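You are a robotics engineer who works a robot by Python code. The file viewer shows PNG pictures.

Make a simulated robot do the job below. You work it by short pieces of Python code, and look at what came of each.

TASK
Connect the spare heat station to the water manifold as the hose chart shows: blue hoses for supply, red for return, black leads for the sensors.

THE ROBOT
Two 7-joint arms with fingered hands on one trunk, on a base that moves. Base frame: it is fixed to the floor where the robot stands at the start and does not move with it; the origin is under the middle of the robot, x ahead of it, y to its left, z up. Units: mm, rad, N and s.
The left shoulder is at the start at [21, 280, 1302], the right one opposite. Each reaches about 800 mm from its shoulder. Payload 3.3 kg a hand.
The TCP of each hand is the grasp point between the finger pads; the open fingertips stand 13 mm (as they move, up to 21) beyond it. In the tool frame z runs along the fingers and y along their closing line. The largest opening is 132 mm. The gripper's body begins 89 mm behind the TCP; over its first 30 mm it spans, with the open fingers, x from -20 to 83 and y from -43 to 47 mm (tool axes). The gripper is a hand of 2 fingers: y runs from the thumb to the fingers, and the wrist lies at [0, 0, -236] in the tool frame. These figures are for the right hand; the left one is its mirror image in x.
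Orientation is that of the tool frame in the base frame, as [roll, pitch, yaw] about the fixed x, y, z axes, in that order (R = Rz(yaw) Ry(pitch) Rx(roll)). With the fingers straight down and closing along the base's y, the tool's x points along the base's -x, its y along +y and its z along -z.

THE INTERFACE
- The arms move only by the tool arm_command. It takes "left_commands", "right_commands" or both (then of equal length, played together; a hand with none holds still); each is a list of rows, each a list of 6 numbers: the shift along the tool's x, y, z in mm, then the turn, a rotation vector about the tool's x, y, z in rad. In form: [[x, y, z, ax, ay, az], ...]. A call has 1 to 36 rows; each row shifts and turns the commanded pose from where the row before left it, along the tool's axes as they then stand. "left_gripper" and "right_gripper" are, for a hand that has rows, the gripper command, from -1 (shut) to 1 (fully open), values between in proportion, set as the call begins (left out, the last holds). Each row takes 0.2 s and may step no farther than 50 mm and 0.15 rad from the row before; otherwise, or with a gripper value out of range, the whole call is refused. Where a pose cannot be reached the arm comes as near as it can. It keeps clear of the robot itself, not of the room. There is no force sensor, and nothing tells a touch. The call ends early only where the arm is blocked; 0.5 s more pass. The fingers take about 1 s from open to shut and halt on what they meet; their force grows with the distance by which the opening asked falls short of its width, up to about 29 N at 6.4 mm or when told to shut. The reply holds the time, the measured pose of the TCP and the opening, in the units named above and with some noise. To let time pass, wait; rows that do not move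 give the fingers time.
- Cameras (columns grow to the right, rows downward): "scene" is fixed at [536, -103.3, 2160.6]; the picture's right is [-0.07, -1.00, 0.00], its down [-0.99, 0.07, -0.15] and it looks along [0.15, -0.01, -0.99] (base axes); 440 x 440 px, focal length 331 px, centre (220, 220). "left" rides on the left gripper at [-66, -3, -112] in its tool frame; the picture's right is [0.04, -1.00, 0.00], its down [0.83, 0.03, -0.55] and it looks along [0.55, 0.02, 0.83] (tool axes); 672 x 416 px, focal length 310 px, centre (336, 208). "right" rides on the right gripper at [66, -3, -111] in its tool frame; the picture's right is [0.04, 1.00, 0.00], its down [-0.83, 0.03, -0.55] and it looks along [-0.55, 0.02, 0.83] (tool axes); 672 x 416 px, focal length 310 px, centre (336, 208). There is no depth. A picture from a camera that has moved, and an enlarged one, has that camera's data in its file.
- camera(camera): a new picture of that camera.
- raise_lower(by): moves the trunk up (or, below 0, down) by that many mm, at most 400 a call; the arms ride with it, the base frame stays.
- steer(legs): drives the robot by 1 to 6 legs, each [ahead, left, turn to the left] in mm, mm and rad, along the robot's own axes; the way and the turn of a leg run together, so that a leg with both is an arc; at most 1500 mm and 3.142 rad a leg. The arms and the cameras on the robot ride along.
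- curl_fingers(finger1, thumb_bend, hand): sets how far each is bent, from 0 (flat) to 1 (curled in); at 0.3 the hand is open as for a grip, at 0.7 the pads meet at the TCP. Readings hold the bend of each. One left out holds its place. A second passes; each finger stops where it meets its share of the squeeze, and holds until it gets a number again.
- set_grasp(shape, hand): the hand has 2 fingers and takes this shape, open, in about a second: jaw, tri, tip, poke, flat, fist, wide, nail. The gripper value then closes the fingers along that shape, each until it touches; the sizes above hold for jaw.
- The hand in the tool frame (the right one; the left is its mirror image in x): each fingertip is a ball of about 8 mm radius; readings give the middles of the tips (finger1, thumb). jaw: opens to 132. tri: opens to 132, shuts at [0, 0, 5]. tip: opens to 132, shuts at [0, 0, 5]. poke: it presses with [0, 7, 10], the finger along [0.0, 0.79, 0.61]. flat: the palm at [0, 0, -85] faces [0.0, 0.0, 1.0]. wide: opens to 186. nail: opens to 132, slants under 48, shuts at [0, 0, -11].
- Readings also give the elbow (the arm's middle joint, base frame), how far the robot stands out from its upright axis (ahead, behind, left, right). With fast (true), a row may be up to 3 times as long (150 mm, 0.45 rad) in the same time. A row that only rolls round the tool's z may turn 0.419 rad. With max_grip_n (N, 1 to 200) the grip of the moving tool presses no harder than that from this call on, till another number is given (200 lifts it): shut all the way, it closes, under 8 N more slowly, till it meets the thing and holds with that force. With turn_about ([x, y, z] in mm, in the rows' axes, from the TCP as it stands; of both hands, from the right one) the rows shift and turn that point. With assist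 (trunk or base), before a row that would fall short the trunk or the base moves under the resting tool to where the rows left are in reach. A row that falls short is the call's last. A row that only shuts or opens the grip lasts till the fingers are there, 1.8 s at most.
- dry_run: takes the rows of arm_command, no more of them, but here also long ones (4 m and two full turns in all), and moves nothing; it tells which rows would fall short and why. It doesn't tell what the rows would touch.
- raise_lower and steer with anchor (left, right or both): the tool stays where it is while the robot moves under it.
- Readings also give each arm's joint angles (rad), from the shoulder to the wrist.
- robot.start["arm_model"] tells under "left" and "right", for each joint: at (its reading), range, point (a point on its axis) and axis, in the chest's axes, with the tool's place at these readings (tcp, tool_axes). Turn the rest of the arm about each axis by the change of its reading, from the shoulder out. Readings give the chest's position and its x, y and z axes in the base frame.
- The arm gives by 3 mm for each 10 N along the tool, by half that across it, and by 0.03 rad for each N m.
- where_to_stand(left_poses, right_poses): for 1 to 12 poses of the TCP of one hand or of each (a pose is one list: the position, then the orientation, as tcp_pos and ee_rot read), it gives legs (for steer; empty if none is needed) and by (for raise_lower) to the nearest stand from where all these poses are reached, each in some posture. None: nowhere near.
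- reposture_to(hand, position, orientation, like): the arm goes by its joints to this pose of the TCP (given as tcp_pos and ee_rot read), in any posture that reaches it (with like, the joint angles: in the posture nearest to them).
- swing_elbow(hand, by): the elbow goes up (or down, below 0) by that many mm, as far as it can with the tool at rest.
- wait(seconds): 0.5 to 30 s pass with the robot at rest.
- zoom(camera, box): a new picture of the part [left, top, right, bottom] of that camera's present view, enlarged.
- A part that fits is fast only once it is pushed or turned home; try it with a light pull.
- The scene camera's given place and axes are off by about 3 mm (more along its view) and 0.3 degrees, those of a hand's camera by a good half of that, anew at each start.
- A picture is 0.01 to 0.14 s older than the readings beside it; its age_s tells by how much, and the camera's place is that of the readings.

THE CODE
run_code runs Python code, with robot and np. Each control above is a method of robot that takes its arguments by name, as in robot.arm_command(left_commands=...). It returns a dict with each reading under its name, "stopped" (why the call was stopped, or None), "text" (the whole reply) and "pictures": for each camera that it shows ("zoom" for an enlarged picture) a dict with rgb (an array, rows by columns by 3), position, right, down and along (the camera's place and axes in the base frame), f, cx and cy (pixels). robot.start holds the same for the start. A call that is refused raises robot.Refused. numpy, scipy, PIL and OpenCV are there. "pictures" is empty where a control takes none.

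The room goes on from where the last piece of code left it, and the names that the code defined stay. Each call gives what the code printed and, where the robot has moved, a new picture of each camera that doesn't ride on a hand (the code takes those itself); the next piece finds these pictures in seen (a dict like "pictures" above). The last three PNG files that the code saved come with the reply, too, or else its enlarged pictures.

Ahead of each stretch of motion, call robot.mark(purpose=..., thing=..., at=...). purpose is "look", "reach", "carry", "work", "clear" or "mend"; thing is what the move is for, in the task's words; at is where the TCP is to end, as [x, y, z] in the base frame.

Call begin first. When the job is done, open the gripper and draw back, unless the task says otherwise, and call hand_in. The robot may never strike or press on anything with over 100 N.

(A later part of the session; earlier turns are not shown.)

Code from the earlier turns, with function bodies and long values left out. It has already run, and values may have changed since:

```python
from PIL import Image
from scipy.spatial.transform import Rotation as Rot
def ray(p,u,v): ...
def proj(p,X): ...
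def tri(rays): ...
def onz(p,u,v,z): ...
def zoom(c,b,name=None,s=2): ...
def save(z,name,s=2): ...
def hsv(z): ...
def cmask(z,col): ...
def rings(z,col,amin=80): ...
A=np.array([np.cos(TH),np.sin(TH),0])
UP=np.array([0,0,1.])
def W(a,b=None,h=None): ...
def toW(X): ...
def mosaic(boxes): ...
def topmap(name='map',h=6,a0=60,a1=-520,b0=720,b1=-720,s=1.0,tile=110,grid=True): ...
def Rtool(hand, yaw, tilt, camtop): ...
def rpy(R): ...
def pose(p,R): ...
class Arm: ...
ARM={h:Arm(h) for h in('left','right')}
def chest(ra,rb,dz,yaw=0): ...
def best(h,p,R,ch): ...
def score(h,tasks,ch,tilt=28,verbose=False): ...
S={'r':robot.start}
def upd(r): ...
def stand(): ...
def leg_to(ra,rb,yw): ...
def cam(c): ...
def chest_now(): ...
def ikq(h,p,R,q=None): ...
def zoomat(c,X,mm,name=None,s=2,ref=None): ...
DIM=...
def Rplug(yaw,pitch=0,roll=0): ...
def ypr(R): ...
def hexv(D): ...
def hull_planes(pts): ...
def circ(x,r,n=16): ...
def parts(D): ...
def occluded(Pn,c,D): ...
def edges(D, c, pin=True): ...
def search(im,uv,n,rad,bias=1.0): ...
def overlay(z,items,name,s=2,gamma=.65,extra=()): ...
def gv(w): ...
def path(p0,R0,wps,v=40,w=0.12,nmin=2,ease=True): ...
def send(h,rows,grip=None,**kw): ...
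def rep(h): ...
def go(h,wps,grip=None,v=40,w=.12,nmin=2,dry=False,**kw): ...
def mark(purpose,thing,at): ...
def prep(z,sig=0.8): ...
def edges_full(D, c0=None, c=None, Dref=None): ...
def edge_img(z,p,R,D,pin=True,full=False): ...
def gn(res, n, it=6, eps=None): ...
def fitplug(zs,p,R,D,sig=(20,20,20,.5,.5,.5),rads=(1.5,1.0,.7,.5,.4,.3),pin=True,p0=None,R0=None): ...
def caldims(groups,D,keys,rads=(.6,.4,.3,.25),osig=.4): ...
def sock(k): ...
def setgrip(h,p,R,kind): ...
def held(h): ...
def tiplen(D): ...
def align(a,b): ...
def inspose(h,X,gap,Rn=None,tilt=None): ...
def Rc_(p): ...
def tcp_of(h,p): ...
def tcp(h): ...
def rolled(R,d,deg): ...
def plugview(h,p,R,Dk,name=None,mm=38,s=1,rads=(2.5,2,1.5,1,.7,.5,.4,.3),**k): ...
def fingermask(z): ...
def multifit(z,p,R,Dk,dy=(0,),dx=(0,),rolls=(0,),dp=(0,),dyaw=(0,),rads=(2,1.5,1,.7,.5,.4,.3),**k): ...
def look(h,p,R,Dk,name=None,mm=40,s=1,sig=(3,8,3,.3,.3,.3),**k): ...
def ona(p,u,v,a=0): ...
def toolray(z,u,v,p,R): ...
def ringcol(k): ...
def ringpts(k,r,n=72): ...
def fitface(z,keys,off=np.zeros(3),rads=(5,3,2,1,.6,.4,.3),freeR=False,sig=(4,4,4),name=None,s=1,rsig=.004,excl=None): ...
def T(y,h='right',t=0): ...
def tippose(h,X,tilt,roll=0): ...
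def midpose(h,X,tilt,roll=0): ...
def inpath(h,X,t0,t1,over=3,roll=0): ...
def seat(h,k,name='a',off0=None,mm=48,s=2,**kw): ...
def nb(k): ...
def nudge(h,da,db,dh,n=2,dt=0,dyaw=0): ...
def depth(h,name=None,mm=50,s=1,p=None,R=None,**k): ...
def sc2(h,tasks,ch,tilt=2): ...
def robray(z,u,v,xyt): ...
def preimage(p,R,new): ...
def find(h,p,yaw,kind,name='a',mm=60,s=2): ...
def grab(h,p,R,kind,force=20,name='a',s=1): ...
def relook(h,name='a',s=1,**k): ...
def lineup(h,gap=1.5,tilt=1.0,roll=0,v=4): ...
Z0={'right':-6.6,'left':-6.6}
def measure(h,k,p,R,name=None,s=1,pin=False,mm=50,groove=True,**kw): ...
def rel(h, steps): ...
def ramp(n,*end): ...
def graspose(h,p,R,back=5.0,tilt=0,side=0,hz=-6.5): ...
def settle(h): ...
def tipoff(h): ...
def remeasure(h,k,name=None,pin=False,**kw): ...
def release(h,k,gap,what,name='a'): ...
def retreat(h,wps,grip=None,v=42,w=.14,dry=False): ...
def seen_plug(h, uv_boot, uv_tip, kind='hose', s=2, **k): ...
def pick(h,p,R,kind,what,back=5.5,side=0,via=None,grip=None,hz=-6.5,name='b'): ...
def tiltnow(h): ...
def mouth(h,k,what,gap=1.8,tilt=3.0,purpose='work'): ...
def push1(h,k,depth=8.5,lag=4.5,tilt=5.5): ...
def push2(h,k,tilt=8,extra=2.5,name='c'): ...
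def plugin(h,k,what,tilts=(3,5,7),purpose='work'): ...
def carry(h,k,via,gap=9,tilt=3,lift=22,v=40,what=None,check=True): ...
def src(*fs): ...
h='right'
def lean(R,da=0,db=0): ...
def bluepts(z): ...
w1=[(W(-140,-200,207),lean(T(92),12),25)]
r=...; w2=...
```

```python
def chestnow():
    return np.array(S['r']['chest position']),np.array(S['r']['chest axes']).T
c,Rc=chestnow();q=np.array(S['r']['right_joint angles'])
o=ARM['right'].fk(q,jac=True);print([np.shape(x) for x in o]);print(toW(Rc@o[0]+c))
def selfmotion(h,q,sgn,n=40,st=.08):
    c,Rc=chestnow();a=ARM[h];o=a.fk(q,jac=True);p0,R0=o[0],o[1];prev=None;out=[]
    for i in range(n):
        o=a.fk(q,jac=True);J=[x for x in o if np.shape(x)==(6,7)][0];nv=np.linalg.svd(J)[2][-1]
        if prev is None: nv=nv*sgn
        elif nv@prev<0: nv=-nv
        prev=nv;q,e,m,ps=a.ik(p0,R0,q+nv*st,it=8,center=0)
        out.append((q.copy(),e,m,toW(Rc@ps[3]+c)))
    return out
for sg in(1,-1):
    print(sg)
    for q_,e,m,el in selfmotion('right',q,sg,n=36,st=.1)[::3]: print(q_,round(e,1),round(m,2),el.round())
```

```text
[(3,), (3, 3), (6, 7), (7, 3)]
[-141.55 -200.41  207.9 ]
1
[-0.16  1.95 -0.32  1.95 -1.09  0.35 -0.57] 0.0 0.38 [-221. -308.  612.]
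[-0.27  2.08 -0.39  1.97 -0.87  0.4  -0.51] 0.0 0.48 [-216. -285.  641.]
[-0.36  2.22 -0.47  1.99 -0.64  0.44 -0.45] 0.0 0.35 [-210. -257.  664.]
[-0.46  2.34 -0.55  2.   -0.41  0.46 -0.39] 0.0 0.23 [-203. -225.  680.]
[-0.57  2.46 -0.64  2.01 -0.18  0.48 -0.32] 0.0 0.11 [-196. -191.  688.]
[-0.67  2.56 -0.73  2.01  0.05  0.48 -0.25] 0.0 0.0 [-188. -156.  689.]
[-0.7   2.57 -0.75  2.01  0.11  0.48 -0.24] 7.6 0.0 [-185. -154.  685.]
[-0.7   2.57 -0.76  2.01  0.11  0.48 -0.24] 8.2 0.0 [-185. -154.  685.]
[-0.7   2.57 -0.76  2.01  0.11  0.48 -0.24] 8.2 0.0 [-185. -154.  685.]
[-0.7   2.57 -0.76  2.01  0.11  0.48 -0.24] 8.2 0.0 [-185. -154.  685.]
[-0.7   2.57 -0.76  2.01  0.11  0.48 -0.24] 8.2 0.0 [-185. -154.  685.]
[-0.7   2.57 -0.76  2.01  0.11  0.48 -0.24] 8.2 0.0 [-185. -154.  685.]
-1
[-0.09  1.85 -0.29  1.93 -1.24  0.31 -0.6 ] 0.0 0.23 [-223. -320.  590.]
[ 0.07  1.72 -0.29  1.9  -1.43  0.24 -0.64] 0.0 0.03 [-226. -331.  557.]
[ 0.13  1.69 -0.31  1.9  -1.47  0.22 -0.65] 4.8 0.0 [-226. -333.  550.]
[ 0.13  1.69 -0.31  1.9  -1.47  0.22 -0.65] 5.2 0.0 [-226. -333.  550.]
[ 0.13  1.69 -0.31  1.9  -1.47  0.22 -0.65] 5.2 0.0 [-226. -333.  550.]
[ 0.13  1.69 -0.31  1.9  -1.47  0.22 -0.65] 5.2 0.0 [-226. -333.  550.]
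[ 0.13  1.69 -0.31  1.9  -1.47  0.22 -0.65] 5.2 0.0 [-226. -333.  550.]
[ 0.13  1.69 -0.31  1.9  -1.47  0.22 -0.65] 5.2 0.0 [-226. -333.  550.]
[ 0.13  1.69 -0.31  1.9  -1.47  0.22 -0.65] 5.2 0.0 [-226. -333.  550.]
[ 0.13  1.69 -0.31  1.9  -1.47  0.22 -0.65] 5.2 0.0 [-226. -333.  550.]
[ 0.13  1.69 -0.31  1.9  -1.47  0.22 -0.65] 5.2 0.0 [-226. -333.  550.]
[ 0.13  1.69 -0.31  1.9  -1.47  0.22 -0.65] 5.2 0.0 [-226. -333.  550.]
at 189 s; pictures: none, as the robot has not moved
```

```python
def follow(h,q,wps,p0,R0):
    c,Rc=chestnow();p,R=p0,R0
    for r_ in path(p0,R0,wps,10,.04):
        p=p+R@r_[:3];R=R@Rot.from_rotvec(r_[3:]).as_matrix();q,e,m,ps=ARM[h].ik(Rc.T@(p-c),Rc.T@R,q,it=6,center=0)
    return q,e,m
pt,Rt=tcp(h)
for P,Rr in [(W(-132,-165,197),lean(T(96),0,-20)),(W(-140,-150,185),lean(T(96),-5,-25)),(W(-162,-105,146),lean(T(101),0,-20))]:
    q1,e,m=follow(h,q,[(P,Rr)],pt,Rt);print('pose',toW(P),q1,round(e,1))
    for sg in (1,-1):
        sm=selfmotion(h,q1,sg,n=36,st=.1)
        if sm[2][3][2]<sm[0][3][2]:
            for q_,e,m,el in sm[::4]: print('   ',q_,round(e,1),round(m,2),el.round())
```

```text
pose [-132. -165.  197.] [ 0.36  2.   -1.03  2.06 -0.55  0.29 -0.73] 0.0
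    [ 0.44  1.98 -1.06  2.06 -0.61  0.29 -0.74] 0.0 0.45 [-274. -354.  610.]
    [ 0.75  1.92 -1.22  2.05 -0.8   0.26 -0.78] 0.0 0.46 [-284. -368.  582.]
    [ 1.06  1.89 -1.4   2.04 -0.96  0.23 -0.82] 0.0 0.47 [-291. -377.  556.]
    [ 1.37  1.88 -1.59  2.03 -1.1   0.2  -0.85] 0.0 0.36 [-296. -382.  531.]
    [ 1.69  1.89 -1.79  2.01 -1.24  0.17 -0.88] 0.0 0.22 [-299. -383.  505.]
    [ 2.    1.92 -1.97  2.   -1.4   0.12 -0.9 ] 0.0 0.07 [-300. -381.  477.]
    [ 2.15  1.95 -2.04  1.99 -1.47  0.1  -0.91] 3.7 0.0 [-300. -378.  463.]
    [ 2.15  1.95 -2.04  1.99 -1.47  0.1  -0.91] 3.8 0.0 [-300. -378.  463.]
    [ 2.15  1.95 -2.04  1.99 -1.47  0.1  -0.91] 3.8 0.0 [-300. -378.  463.]
pose [-140. -150.  185.] [ 0.41  2.01 -1.23  2.14 -0.32  0.19 -0.77] 0.0
    [ 0.49  2.   -1.27  2.14 -0.37  0.18 -0.78] 0.0 0.37 [-283. -360.  608.]
    [ 0.8   1.97 -1.43  2.13 -0.55  0.17 -0.82] 0.0 0.38 [-298. -376.  583.]
    [ 1.12  1.96 -1.6   2.13 -0.72  0.15 -0.85] 0.0 0.39 [-311. -386.  555.]
    [ 1.43  1.97 -1.76  2.12 -0.9   0.13 -0.89] 0.0 0.4 [-321. -393.  526.]
    [ 1.75  2.01 -1.92  2.11 -1.08  0.1  -0.92] 0.0 0.38 [-329. -394.  492.]
    [ 2.05  2.06 -2.04  2.09 -1.29  0.05 -0.95] 0.0 0.18 [-334. -389.  454.]
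    [ 2.28  2.12 -2.11  2.07 -1.47  0.01 -0.97] 0.8 0.0 [-334. -380.  422.]
    [ 2.28  2.12 -2.11  2.07 -1.47  0.01 -0.97] 0.8 0.0 [-334. -380.  422.]
    [ 2.28  2.12 -2.11  2.07 -1.47  0.01 -0.97] 0.8 0.0 [-334. -380.  422.]
pose [-162. -105.  146.] [ 0.13  1.81 -0.85  2.17 -0.53 -0.   -0.71] 0.0
    [ 0.21  1.79 -0.9   2.17 -0.57 -0.   -0.71] 0.0 0.34 [-239. -341.  565.]
    [ 0.51  1.76 -1.13  2.17 -0.67 -0.01 -0.73] 0.0 0.34 [-247. -350.  550.]
    [ 0.82  1.74 -1.38  2.17 -0.74 -0.02 -0.74] 0.0 0.35 [-253. -356.  537.]
    [ 1.12  1.73 -1.63  2.16 -0.81 -0.03 -0.76] 0.0 0.35 [-258. -360.  526.]
    [ 1.43  1.74 -1.88  2.16 -0.88 -0.04 -0.77] 0.0 0.35 [-263. -363.  514.]
    [ 1.73  1.77 -2.12  2.15 -0.96 -0.05 -0.78] 0.0 0.36 [-269. -366.  499.]
    [ 2.04  1.82 -2.33  2.15 -1.08 -0.07 -0.8 ] 0.0 0.23 [-276. -368.  478.]
    [ 2.34  1.92 -2.49  2.14 -1.26 -0.1  -0.83] 0.0 0.07 [-286. -366.  445.]
    [ 2.57  2.04 -2.55  2.12 -1.47 -0.15 -0.85] 0.2 0.0 [-294. -356.  407.]
at 189 s; pictures: none, as the robot has not moved
```

```python
for d1,d2,d3,d4,a2 in [(-20,-25,-15,0,0),(-20,-30,-25,-10,-10),(-25,-30,-30,-20,-15)]:
    w2=[(W(-134,-168,197),lean(T(96),0,d1),22),(W(-164,-110,146),lean(T(101),a2,d2),30),(W(-203,-64,80),lean(T(106),a2,d3),30),(W(-225,-48,24),lean(T(108),0,d4),25)]
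    r=go(h,w2,v=30,w=.12,dry=True)
    print([follow(h,q,w2[:i],pt,Rt)[:2] for i in(2,3,4)])
q1,e,m=follow(h,q,[(W(-162,-105,146),lean(T(101),0,-20))],pt,Rt)
for sg in (1,-1):
    sm=selfmotion(h,q1,sg,n=24,st=.1)
    if sm[2][3][2]<sm[0][3][2]:
        for q_,e,m,el in sm[::4]: print(q_,'->',follow(h,q_,[(W(-203,-62,80),lean(T(106),0,-10)),(W(-225,-46,22),T(108))],W(-162,-105,146),lean(T(101),0,-20)))
```

```text
14 every row is in reach
right fingertips at the last pose, as now bent (base frame): [[724.0, -208.0, 918.0], [738.0, -200.0, 918.0]]
[(array([ 0.37,  1.83, -1.16,  2.14, -0.43,  0.08, -0.81]), np.float64(1.929022132537289e-13)), (array([ 0.38,  1.45, -1.05,  2.18, -0.8 , -0.36, -0.72]), np.float64(1.0281978471045766e-12)), (array([ 0.54,  1.03, -1.13,  2.01, -1.3 , -0.63, -0.45]), np.float64(3.1842586285758237e-13))]
14 every row is in reach
right fingertips at the last pose, as now bent (base frame): [[724.0, -210.0, 918.0], [738.0, -202.0, 919.0]]
[(array([ 0.44,  1.88, -1.47,  2.22, -0.05, -0.05, -0.98]), np.float64(5.807275720451869e-13)), (array([ 0.4 ,  1.57, -1.48,  2.24, -0.08, -0.44, -1.09]), np.float64(9.634548828361722e-13)), (array([ 0.61,  1.23, -1.4 ,  2.07, -0.79, -0.53, -0.7 ]), np.float64(2.7239939735959883e-13))]
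14 every row is in reach
right fingertips at the last pose, as now bent (base frame): [[724.0, -211.0, 917.0], [739.0, -204.0, 919.0]]
[(array([ 0.49,  1.88, -1.6 ,  2.27,  0.08, -0.16, -1.07]), np.float64(1.5578337028198383e-12)), (array([ 0.44,  1.56, -1.73,  2.23,  0.28, -0.4 , -1.29]), np.float64(2.8311521361580573e-13)), (array([ 0.63,  1.35, -1.62,  2.05, -0.37, -0.38, -0.94]), np.float64(1.8032870397771313e-13))]
[ 0.21  1.79 -0.9   2.17 -0.57 -0.   -0.71] -> (array([ 0.4 ,  0.98, -0.92,  1.98, -1.4 , -0.67, -0.48]), np.float64(3.217203106485353e-13), np.float64(0.070834209620809))
[ 0.51  1.76 -1.13  2.17 -0.67 -0.01 -0.73] -> (array([ 0.58,  1.03, -1.19,  2.  , -1.27, -0.63, -0.45]), np.float64(1.6005774599142736e-13), np.float64(0.19865700967777977))
[ 0.82  1.74 -1.38  2.17 -0.74 -0.02 -0.74] -> (array([ 0.78,  1.05, -1.48,  2.01, -1.15, -0.59, -0.41]), np.float64(2.343255665840795e-13), np.float64(0.3197101218967855))
[ 1.12  1.73 -1.63  2.16 -0.81 -0.03 -0.76] -> (array([ 0.99,  1.04, -1.77,  2.02, -1.03, -0.55, -0.36]), np.float64(2.26435257300835e-13), np.float64(0.4406837699223818))
[ 1.43  1.74 -1.88  2.16 -0.88 -0.04 -0.77] -> (array([ 1.2 ,  1.  , -2.06,  2.03, -0.9 , -0.52, -0.32]), np.float64(1.2062522005063678e-13), np.float64(0.48113430220718634))
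[ 1.73  1.77 -2.12  2.15 -0.96 -0.05 -0.78] -> (array([ 1.37,  0.92, -2.32,  2.04, -0.75, -0.48, -0.26]), np.float64(1.784801407801004e-13), np.float64(0.2410673576505311))
at 189 s; pictures: scene
```

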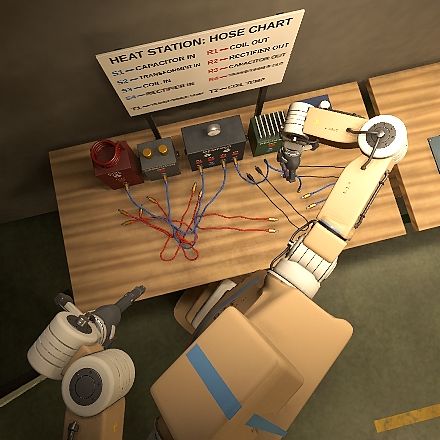

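```python
d1,d2,d3,d4,a2=(-17,-28,-22,-6,-6)
w2=[(W(-130,-172,203),lean(T(96),2,d1),22),(W(-162,-110,150),lean(T(101),a2,d2),30),(W(-203,-62,82),lean(T(106),a2,d3),30),(W(-225,-46,24),lean(T(108),0,d4),25)]
r=go(h,w2,v=30,w=.12,dry=True)
if 'every row' in r['text']:
    go(h,w2,v=30,w=.12)
    save(cam('right'),'b',s=1.5);z=zoomat('left',W(-170,-230,30),230,'a',s=1.5)
    topmap('map')
```

```text
14 every row is in reach
right fingertips at the last pose, as now bent (base frame): [[724.0, -207.0, 918.0], [738.0, -199.0, 919.0]]
rows 14 err [ 0.35  2.29 -1.07] [ 0.16 -0.1  -0.23]
right tcpW [-224.65  -43.71   22.93] w 0.2 q [ 0.53  1.16 -1.23  2.06 -1.01 -0.59 -0.59] t 192.3
at 192 s; pictures: scene, b.png, a.png, map.png
```

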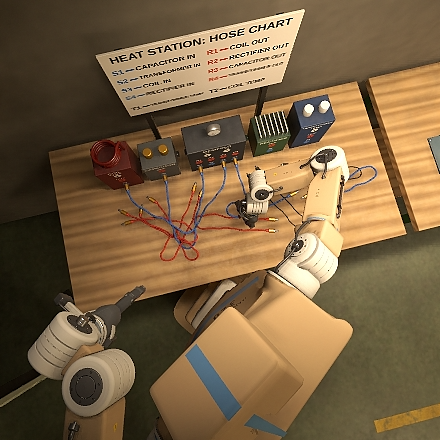

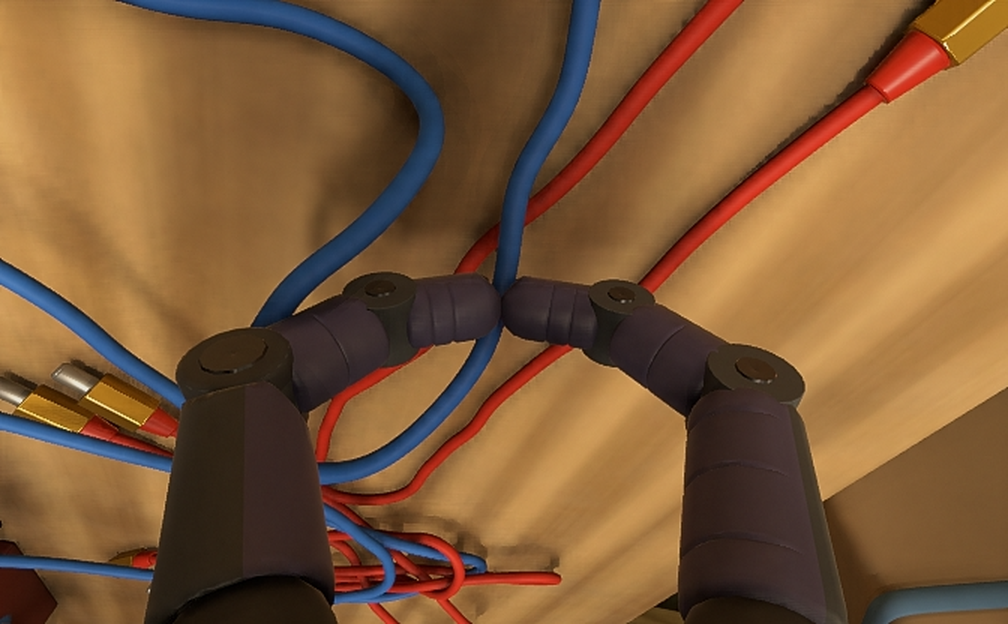

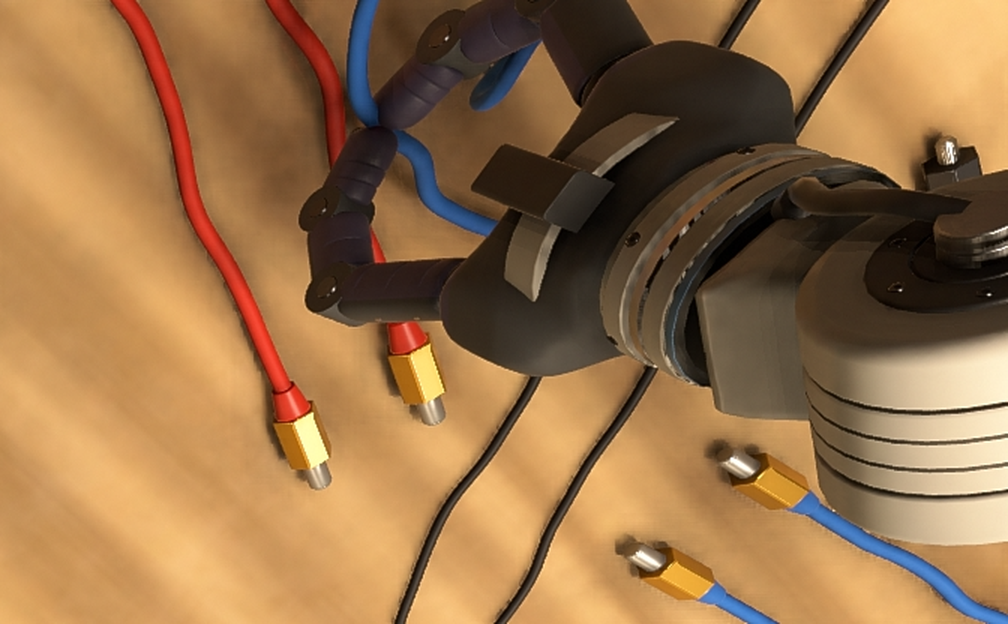

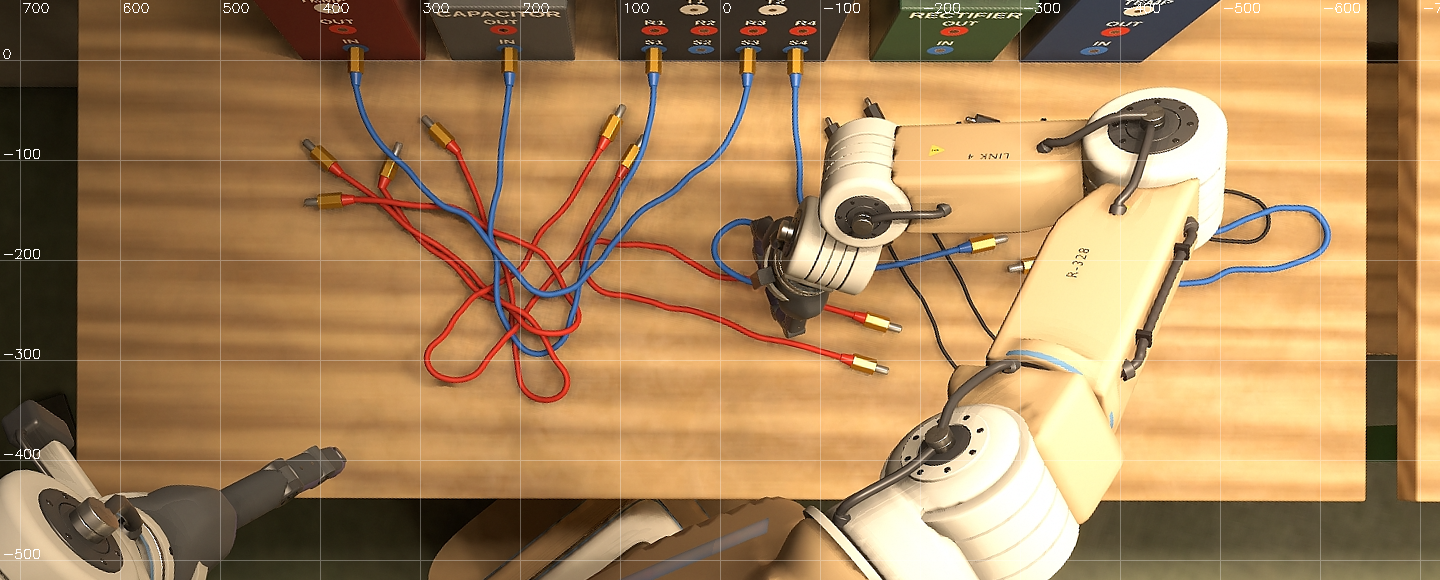

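```python
pt,Rt=tcp(h)
p0=W(-184,-263,3.5);pg,Rg=graspose(h,p0,Rplug(-76),back=5.5)
wp=[(pt+UP*30,T(95),15),(W(-215,-110,80),T(35),30),(W(-195,-200,75),T(-30),30),(pg+UP*42,Rg,25)]
r=go(h,wp,w=.145,dry=True)
if 'every row' in r['text']:
    mark('clear','third blue hose',pt+UP*30);send(h,[[0]*6],grip=26,max_grip_n=20)
    mark('reach','third blue hose, free plug',pg)
    go(h,wp,w=.145)
    save(cam('right'),'b',s=2)
```

```text
25 every row is in reach
right fingertips at the last pose, as now bent (base frame): [[811.0, -404.0, 931.0], [797.0, -410.0, 931.0]]
rows 25 err [ 0.2  -2.6   1.63] [-0.09  0.23  0.21]
right tcpW [-184.64 -260.15   37.13] w 26.0 q [ 0.5   1.66 -1.54  1.9  -0.55 -0.21  2.12] t 199.5
at 199 s; pictures: scene, b.png
```

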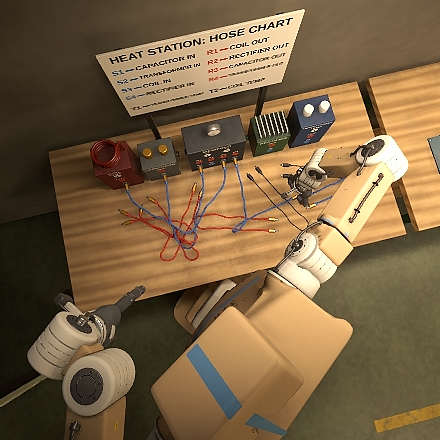

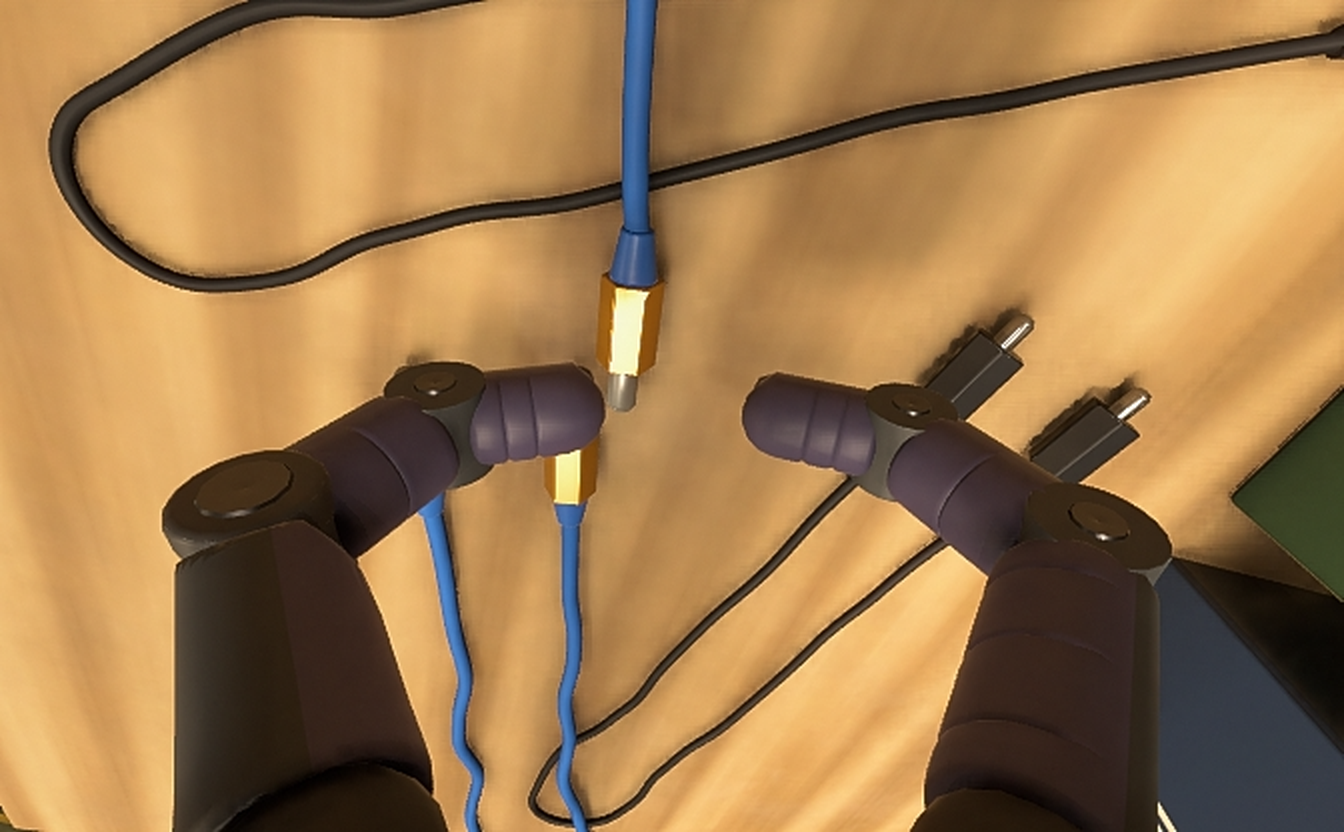

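```python
p,R,q=seen_plug(h,(637,230),(622,410),name='a',s=1)
def pick(h,p,R,kind,what,back=5.5,side=0,via=None,grip=None,hz=-6.5,name='b'):
    pg,Rg=graspose(h,p,R,back=back,side=side,hz=hz);mark('reach',what,pg)
    go(h,(via or [(pg+[0,0,15],Rg,20)])+[(pg,Rg,8)],grip=grip)
    p,R,q=look(h,p,R,DIM[kind],name,mm=48,dy=(-1.5,1.5));pt,Rt=tcp(h);l=Rt.T@(p-pt);S['pre']=(p,R)
    if l[2]>-7.0 or (pt-pg)[2]>3 or abs(l[1])>5:
        print('CHECK height');return None
    return grab(h,p,R,kind,name=name,s=1)
if q>.45: res=pick(h,p,R,'hose','third blue hose, free plug')
```

```text
found [  81.11 -337.33    3.8 ] [-45.93   0.48   3.  ] q 0.12
at 199 s; pictures: a.png
```

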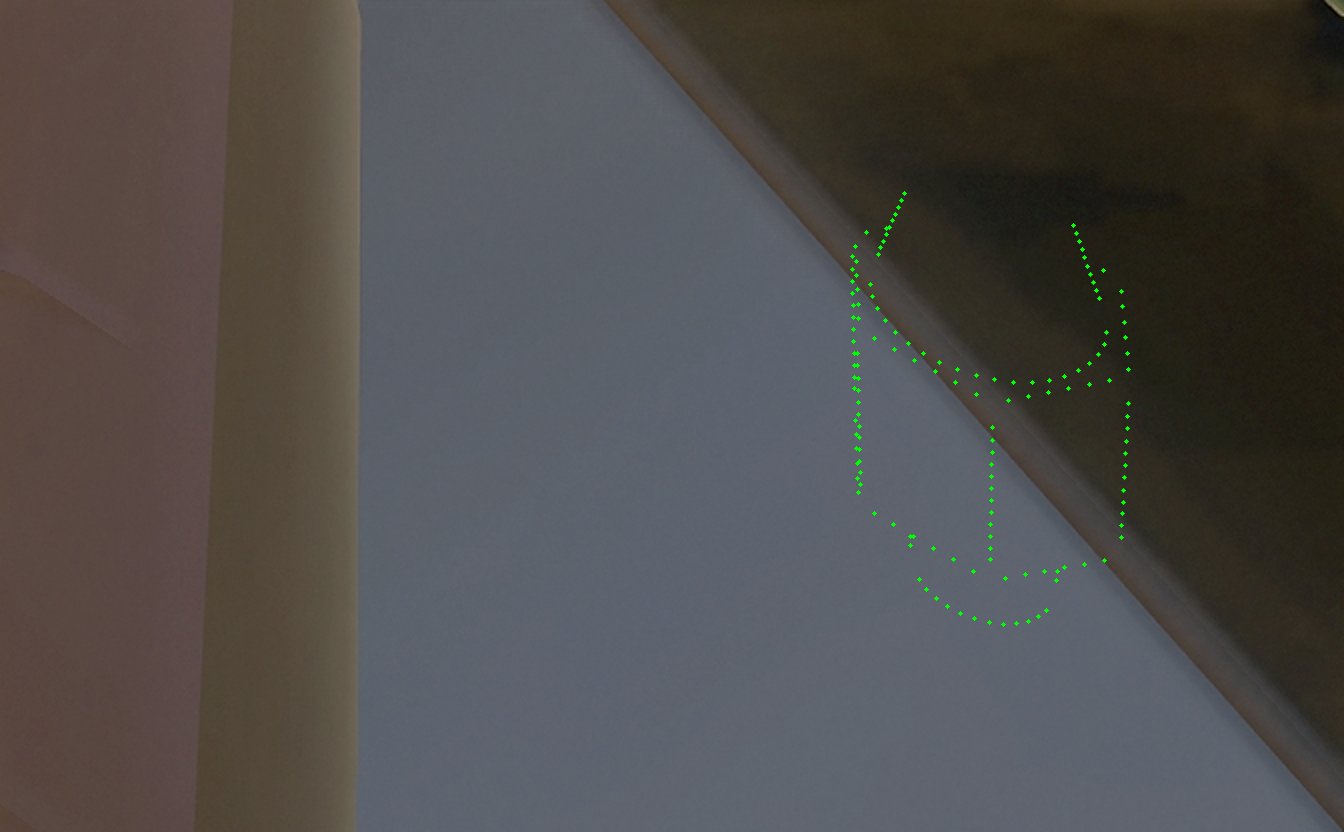

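```python
p,R,q=seen_plug(h,(637,230),(622,410),name='a')
if q>.45: res=pick(h,p,R,'hose','third blue hose, free plug')
```

```text
found [-194.81 -265.78    2.2 ] [-80.67   0.34  -1.82] q 0.58
rows 5 err [ 1.53  1.41 -0.62] [ 0.32 -0.19  0.13]
right tcpW [-193.67 -258.86   -7.12] w 26.0 q [ 0.43  1.54 -1.6   1.8  -0.4  -0.24  2.17] t 200.7
plug [-193.57 -264.37    2.05] [-80.54   0.04  -1.85] q 0.55 in tool [-5.41 -0.77 -9.2 ]
plug [-194.39 -264.32    4.88] [-80.43  -0.17 -16.64] q 0.63 in tool [-5.29 -0.2  -9.98]
right tcpW [-195.   -259.02   -5.08] w 9.2 q [ 0.43  1.54 -1.6   1.8  -0.4  -0.24  2.17] t 202.2
at 202 s; pictures: scene, a.png, b.png
```

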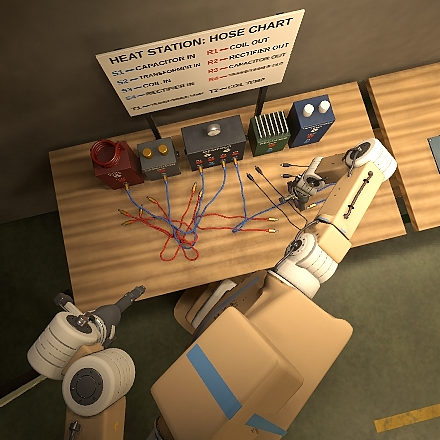

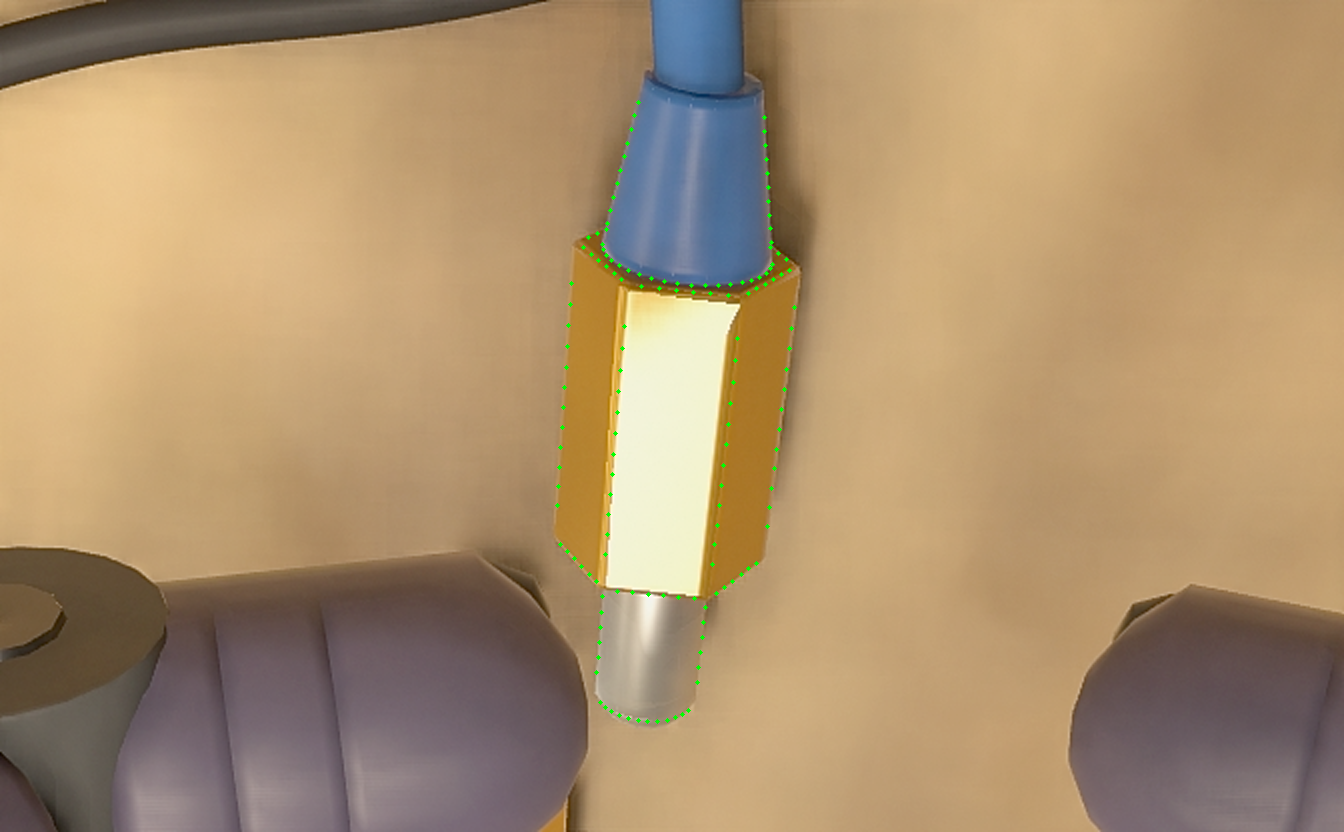

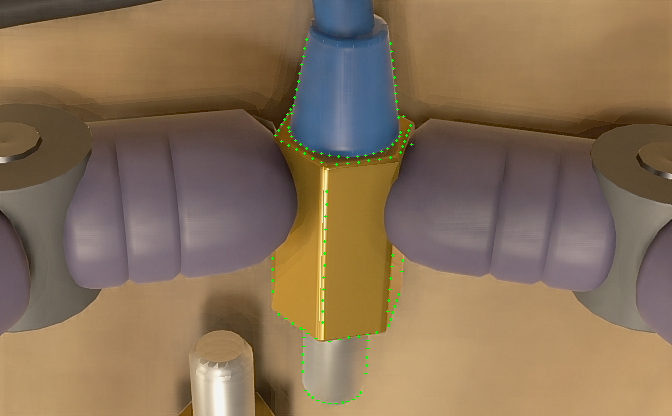

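```python
res=carry(h,'recIN',[(W(-140,-245,48),T(-40,h,1),30)],tilt=3,what='third blue hose to RECTIFIER IN')
```

```text
16 every row is in reach
right fingertips at the last pose, as now bent (base frame): [[942.0, -320.0, 922.0], [946.0, -344.0, 923.0]]
rows 16 err [ 1.22  0.37 -1.93] [-0.49  0.42 -0.04]
right tcpW [ -33.68 -208.23   26.86] w 8.7 q [ 0.81  1.31 -1.42  1.3  -0.92 -0.07  0.64] t 205.8
plug [ -28.94 -208.2    36.4 ] [ -0.17   2.79 -11.86] q 0.65 in tool [-5.17 -0.06 -9.32]
fingers [[0.4, 11.0, -10.6], [0.1, -13.1, -12.0]]
face recIN off [ 3.93  0.05 -3.09] rot [-0.01 -0.13 -0.06] Ro 12.6 n 105 inl 1.0
plug [ -28.94 -208.21   36.37] [ -0.17   2.72 -13.06] q 0.62 in tool [-5.16 -0.06 -9.29]
>> tip-hole [-5.52  1.7  -1.52] ypr [ -0.17   2.72 -13.06] hexfront [-19.16   1.74  -2.17] gap(on axis) 21.08 x in tool -6.74
at 206 s; pictures: scene, a.png
```

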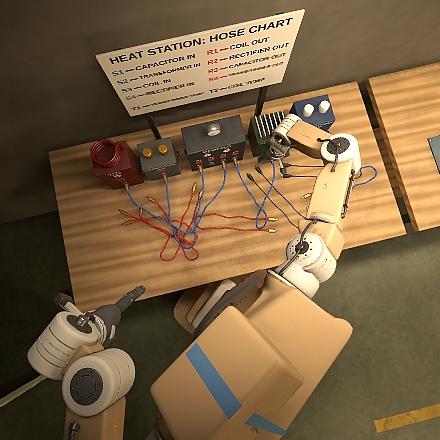

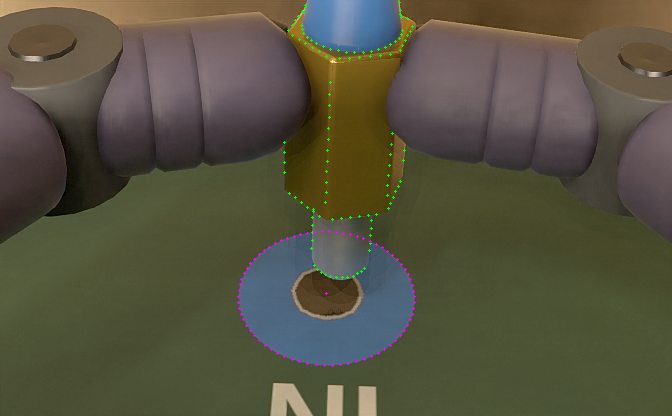

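```python
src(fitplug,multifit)
import os,glob
print(len(glob.glob('*.png')),sorted(glob.glob('*.png'))[:10])
pt,Rt=tcp(h);pp,RR=held(h)
z=zoomat(h,pp,44);z['mask']=fingermask(z)
p1,R1,q1=multifit(z,pp,RR,DIM['hose'],sig=(3,8,3,.3,.3,.3),pin=True);print(Rt.T@(p1-pt),q1)
d=p1-z['position'];p2=p1+d*(2.7)/(Rt.T@d)[2]
i1=overlay(z,[(p1,R1,DIM['hose'])],None,s=2);i2=overlay(z,[(p2,R1,DIM['hose'])],None,s=2)
Image.fromarray(np.hstack([i1[:,400:950],i2[:,400:950]])).save('a.png')
```

```text
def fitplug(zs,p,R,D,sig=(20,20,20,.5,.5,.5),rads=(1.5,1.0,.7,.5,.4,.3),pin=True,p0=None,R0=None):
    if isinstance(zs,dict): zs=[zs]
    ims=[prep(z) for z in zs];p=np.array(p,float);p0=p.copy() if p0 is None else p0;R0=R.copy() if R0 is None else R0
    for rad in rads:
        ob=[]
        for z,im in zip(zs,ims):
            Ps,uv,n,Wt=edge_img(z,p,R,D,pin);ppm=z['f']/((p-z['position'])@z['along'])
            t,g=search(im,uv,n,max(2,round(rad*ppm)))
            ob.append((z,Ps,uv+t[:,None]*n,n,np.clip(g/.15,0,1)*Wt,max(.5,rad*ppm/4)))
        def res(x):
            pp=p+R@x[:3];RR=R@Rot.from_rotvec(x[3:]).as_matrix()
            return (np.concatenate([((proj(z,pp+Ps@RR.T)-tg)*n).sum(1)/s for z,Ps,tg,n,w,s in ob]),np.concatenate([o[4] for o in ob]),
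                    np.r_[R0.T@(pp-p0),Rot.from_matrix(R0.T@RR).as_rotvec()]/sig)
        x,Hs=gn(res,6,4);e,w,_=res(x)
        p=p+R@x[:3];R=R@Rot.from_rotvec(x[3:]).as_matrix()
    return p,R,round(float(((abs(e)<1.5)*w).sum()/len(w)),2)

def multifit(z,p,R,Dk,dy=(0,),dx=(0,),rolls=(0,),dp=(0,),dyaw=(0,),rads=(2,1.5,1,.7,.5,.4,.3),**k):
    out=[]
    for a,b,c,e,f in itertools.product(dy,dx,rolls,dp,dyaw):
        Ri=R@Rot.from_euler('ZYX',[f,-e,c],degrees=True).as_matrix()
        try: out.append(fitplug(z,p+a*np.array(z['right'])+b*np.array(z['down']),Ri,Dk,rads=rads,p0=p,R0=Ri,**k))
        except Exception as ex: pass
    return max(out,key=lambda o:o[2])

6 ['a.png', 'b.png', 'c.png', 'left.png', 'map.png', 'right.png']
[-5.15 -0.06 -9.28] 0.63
at 206 s; pictures: a.png
```

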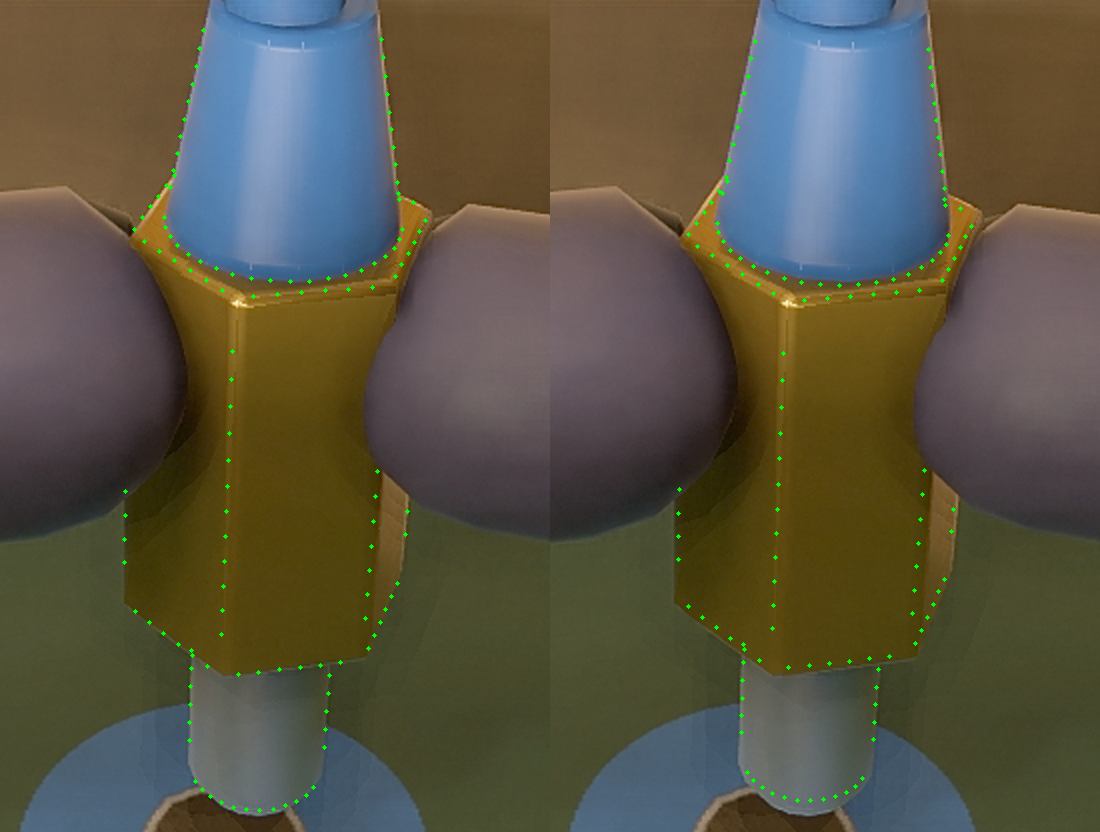

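```python
z=zoomat('scene',pp,150,'a',s=2)
print(proj(cam('left'),pp))
```

```text
[712.01  27.16]
at 206 s; pictures: a.png
```

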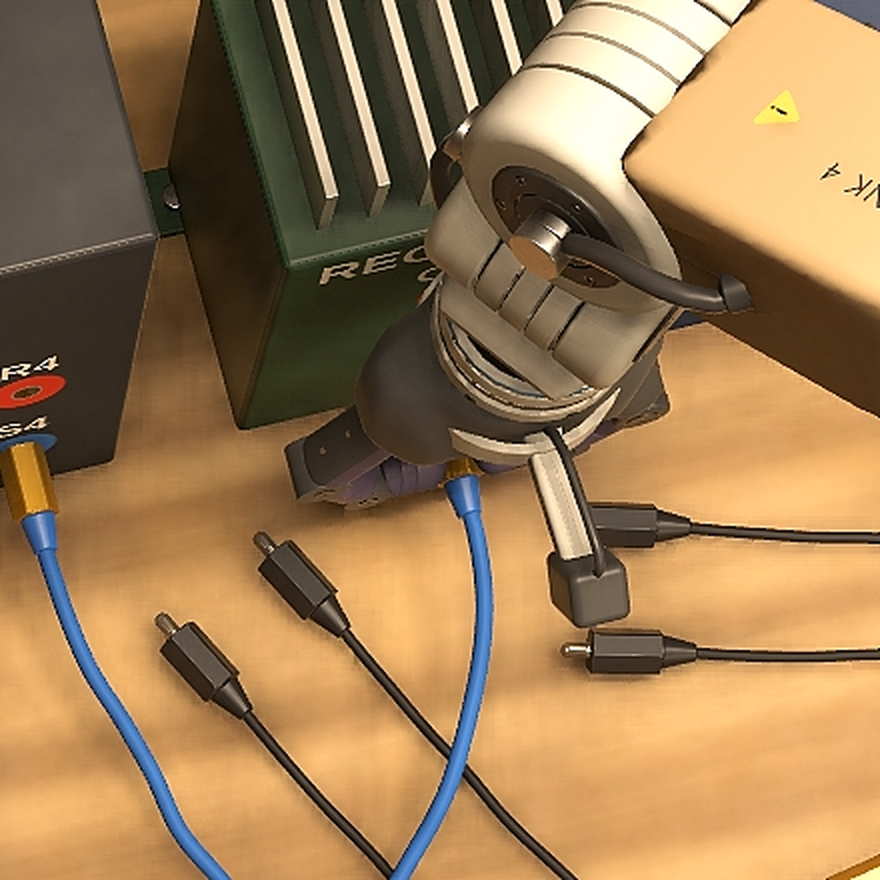

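```python
Z0['right']=-8.7
k='recIN';remeasure(h,k,None,pin=True)
ok=plugin(h,k,'third blue hose into RECTIFIER IN',tilts=(3,4.5,6));print(ok)
```

```text
face recIN off [ 3.93  0.05 -3.09] rot [-0.01 -0.13 -0.07] Ro 12.6 n 105 inl 1.0
plug [ -28.94 -208.21   36.36] [ -0.17   2.73 -13.01] q 0.62 in tool [-5.17 -0.06 -9.27]
>> tip-hole [-6.84  1.67  0.21] ypr [ -0.17   2.73 -13.01] hexfront [-20.48   1.71  -0.44] gap(on axis) 20.87 x in tool -5.5
face recIN off [ 3.45  1.38 -3.24] rot [ 0.05 -0.1  -0.03] Ro 12.6 n 107 inl 1.0
plug [ -24.48 -208.75   35.08] [  0.     3.21 -12.25] q 0.61 in tool [-5.09 -0.06 -9.35]
>> tip-hole [-1.87 -0.11 -0.77] ypr [  0.     3.21 -12.25] hexfront [-15.5   -0.11  -1.53] gap(on axis) 16.89 x in tool -5.47
tilt 3.1
face recIN off [ 4.62  0.79 -3.93] rot [ 0.11 -0.09 -0.05] Ro 12.6 n 109 inl 0.99
plug [ -13.38 -209.07   35.26] [ 0.14  1.66 -6.81] q 0.69 in tool [-4.4   0.12 -7.69]
>> tip-hole [7.17 0.18 0.58] ypr [ 0.14  1.66 -6.81] hexfront [-6.47  0.15  0.19] gap(on axis) 6.3 x in tool -3.93
lag 5.8 tilt 4.2
face recIN off [ 2.72 -0.54 -2.99] rot [ 0.07 -0.17 -0.01] Ro 12.6 n 97 inl 1.0
plug [  -9.96 -210.57   36.26] [ 0.22  2.95 -5.05] q 0.69 in tool [-3.81 -0.06 -7.39]
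>> tip-hole [12.25  0.04  1.46] ypr [ 0.22  2.95 -5.05] hexfront [-1.38 -0.01  0.76] gap(on axis) 0.66 x in tool -3.17
lag 9.5 tilt 5.7
right tcpW [ -13.02 -210.55   28.53] w 6.2 q [ 0.82  1.29 -1.42  1.23 -0.88 -0.06  0.59] t 209.0
True
at 209 s; pictures: scene, a.png, b.png, c.png
```

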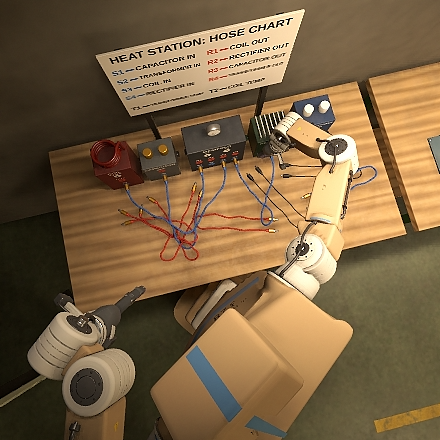

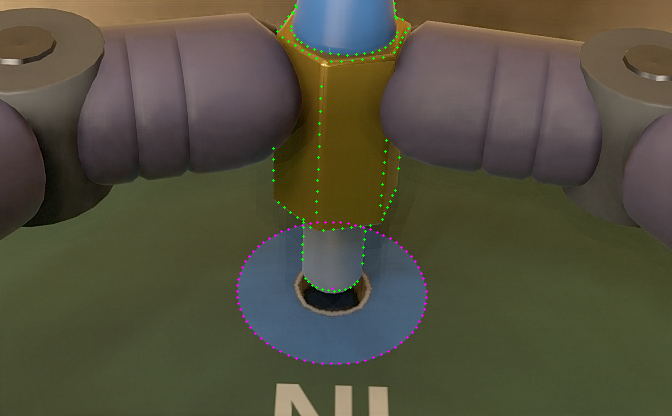

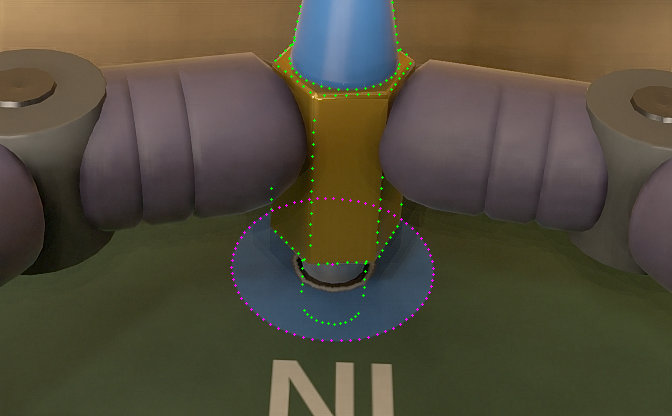

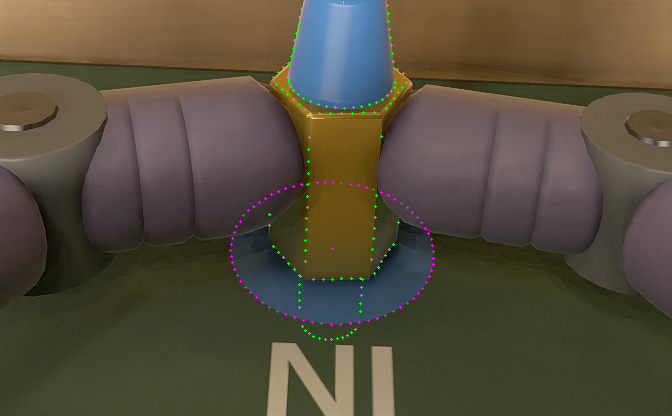

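```python
Z0['right']=-7.2
t0=tipoff(h)[0]
send(h,rel(h,ramp(2,1.6,0,-0.4,-.3,0)))
remeasure(h,k,'a',dx=(0,-2));S['lag']+=1.2;rep(h)
```

```text
face recIN off [ 2.83  0.16 -3.32] rot [ 0.14 -0.14 -0.02] Ro 12.6 n 94 inl 0.99
plug [  -9.98 -209.87   36.27] [ 0.15  1.89 -4.99] q 0.68 in tool [-3.37  0.08 -7.81]
>> tip-hole [13.4   0.05 -0.21] ypr [ 0.15  1.89 -4.99] hexfront [-0.25  0.02 -0.66] gap(on axis) 0.87 x in tool -3.83
right tcpW [ -12.6  -210.02   28.17] w 6.3 q [ 0.82  1.28 -1.42  1.22 -0.89 -0.06  0.57] t 209.8
at 210 s; pictures: scene, a.png
```

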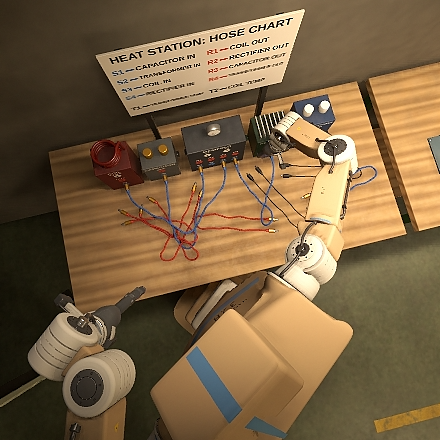

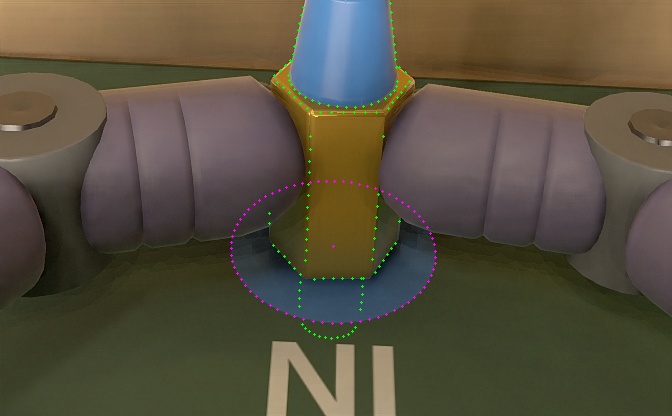

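```python
S['lag']=8.5
release(h,k,26,'third blue hose at RECTIFIER IN')
z=zoomat(h,S['X']-A*8,36,'b',s=1.5)
```

```text
face recIN off [ 2.99  0.74 -3.07] rot [ 0.07 -0.09 -0.01] Ro 12.6 n 107 inl 1.0
plug [  -9.94 -209.18   36.81] [ 0.09  1.29 -3.9 ] q 0.7 in tool [-2.65  0.14 -7.91]
>> tip-hole [12.77  0.12  0.46] ypr [ 0.09  1.29 -3.9 ] hexfront [-0.88  0.1   0.15] gap(on axis) 0.74 x in tool -2.65
right tcpW [ -11.74 -209.38   28.66] w 26.1 q [ 0.81  1.3  -1.41  1.26 -0.87 -0.08  0.6 ] t 211.6
at 212 s; pictures: scene, a.png, b.png
```

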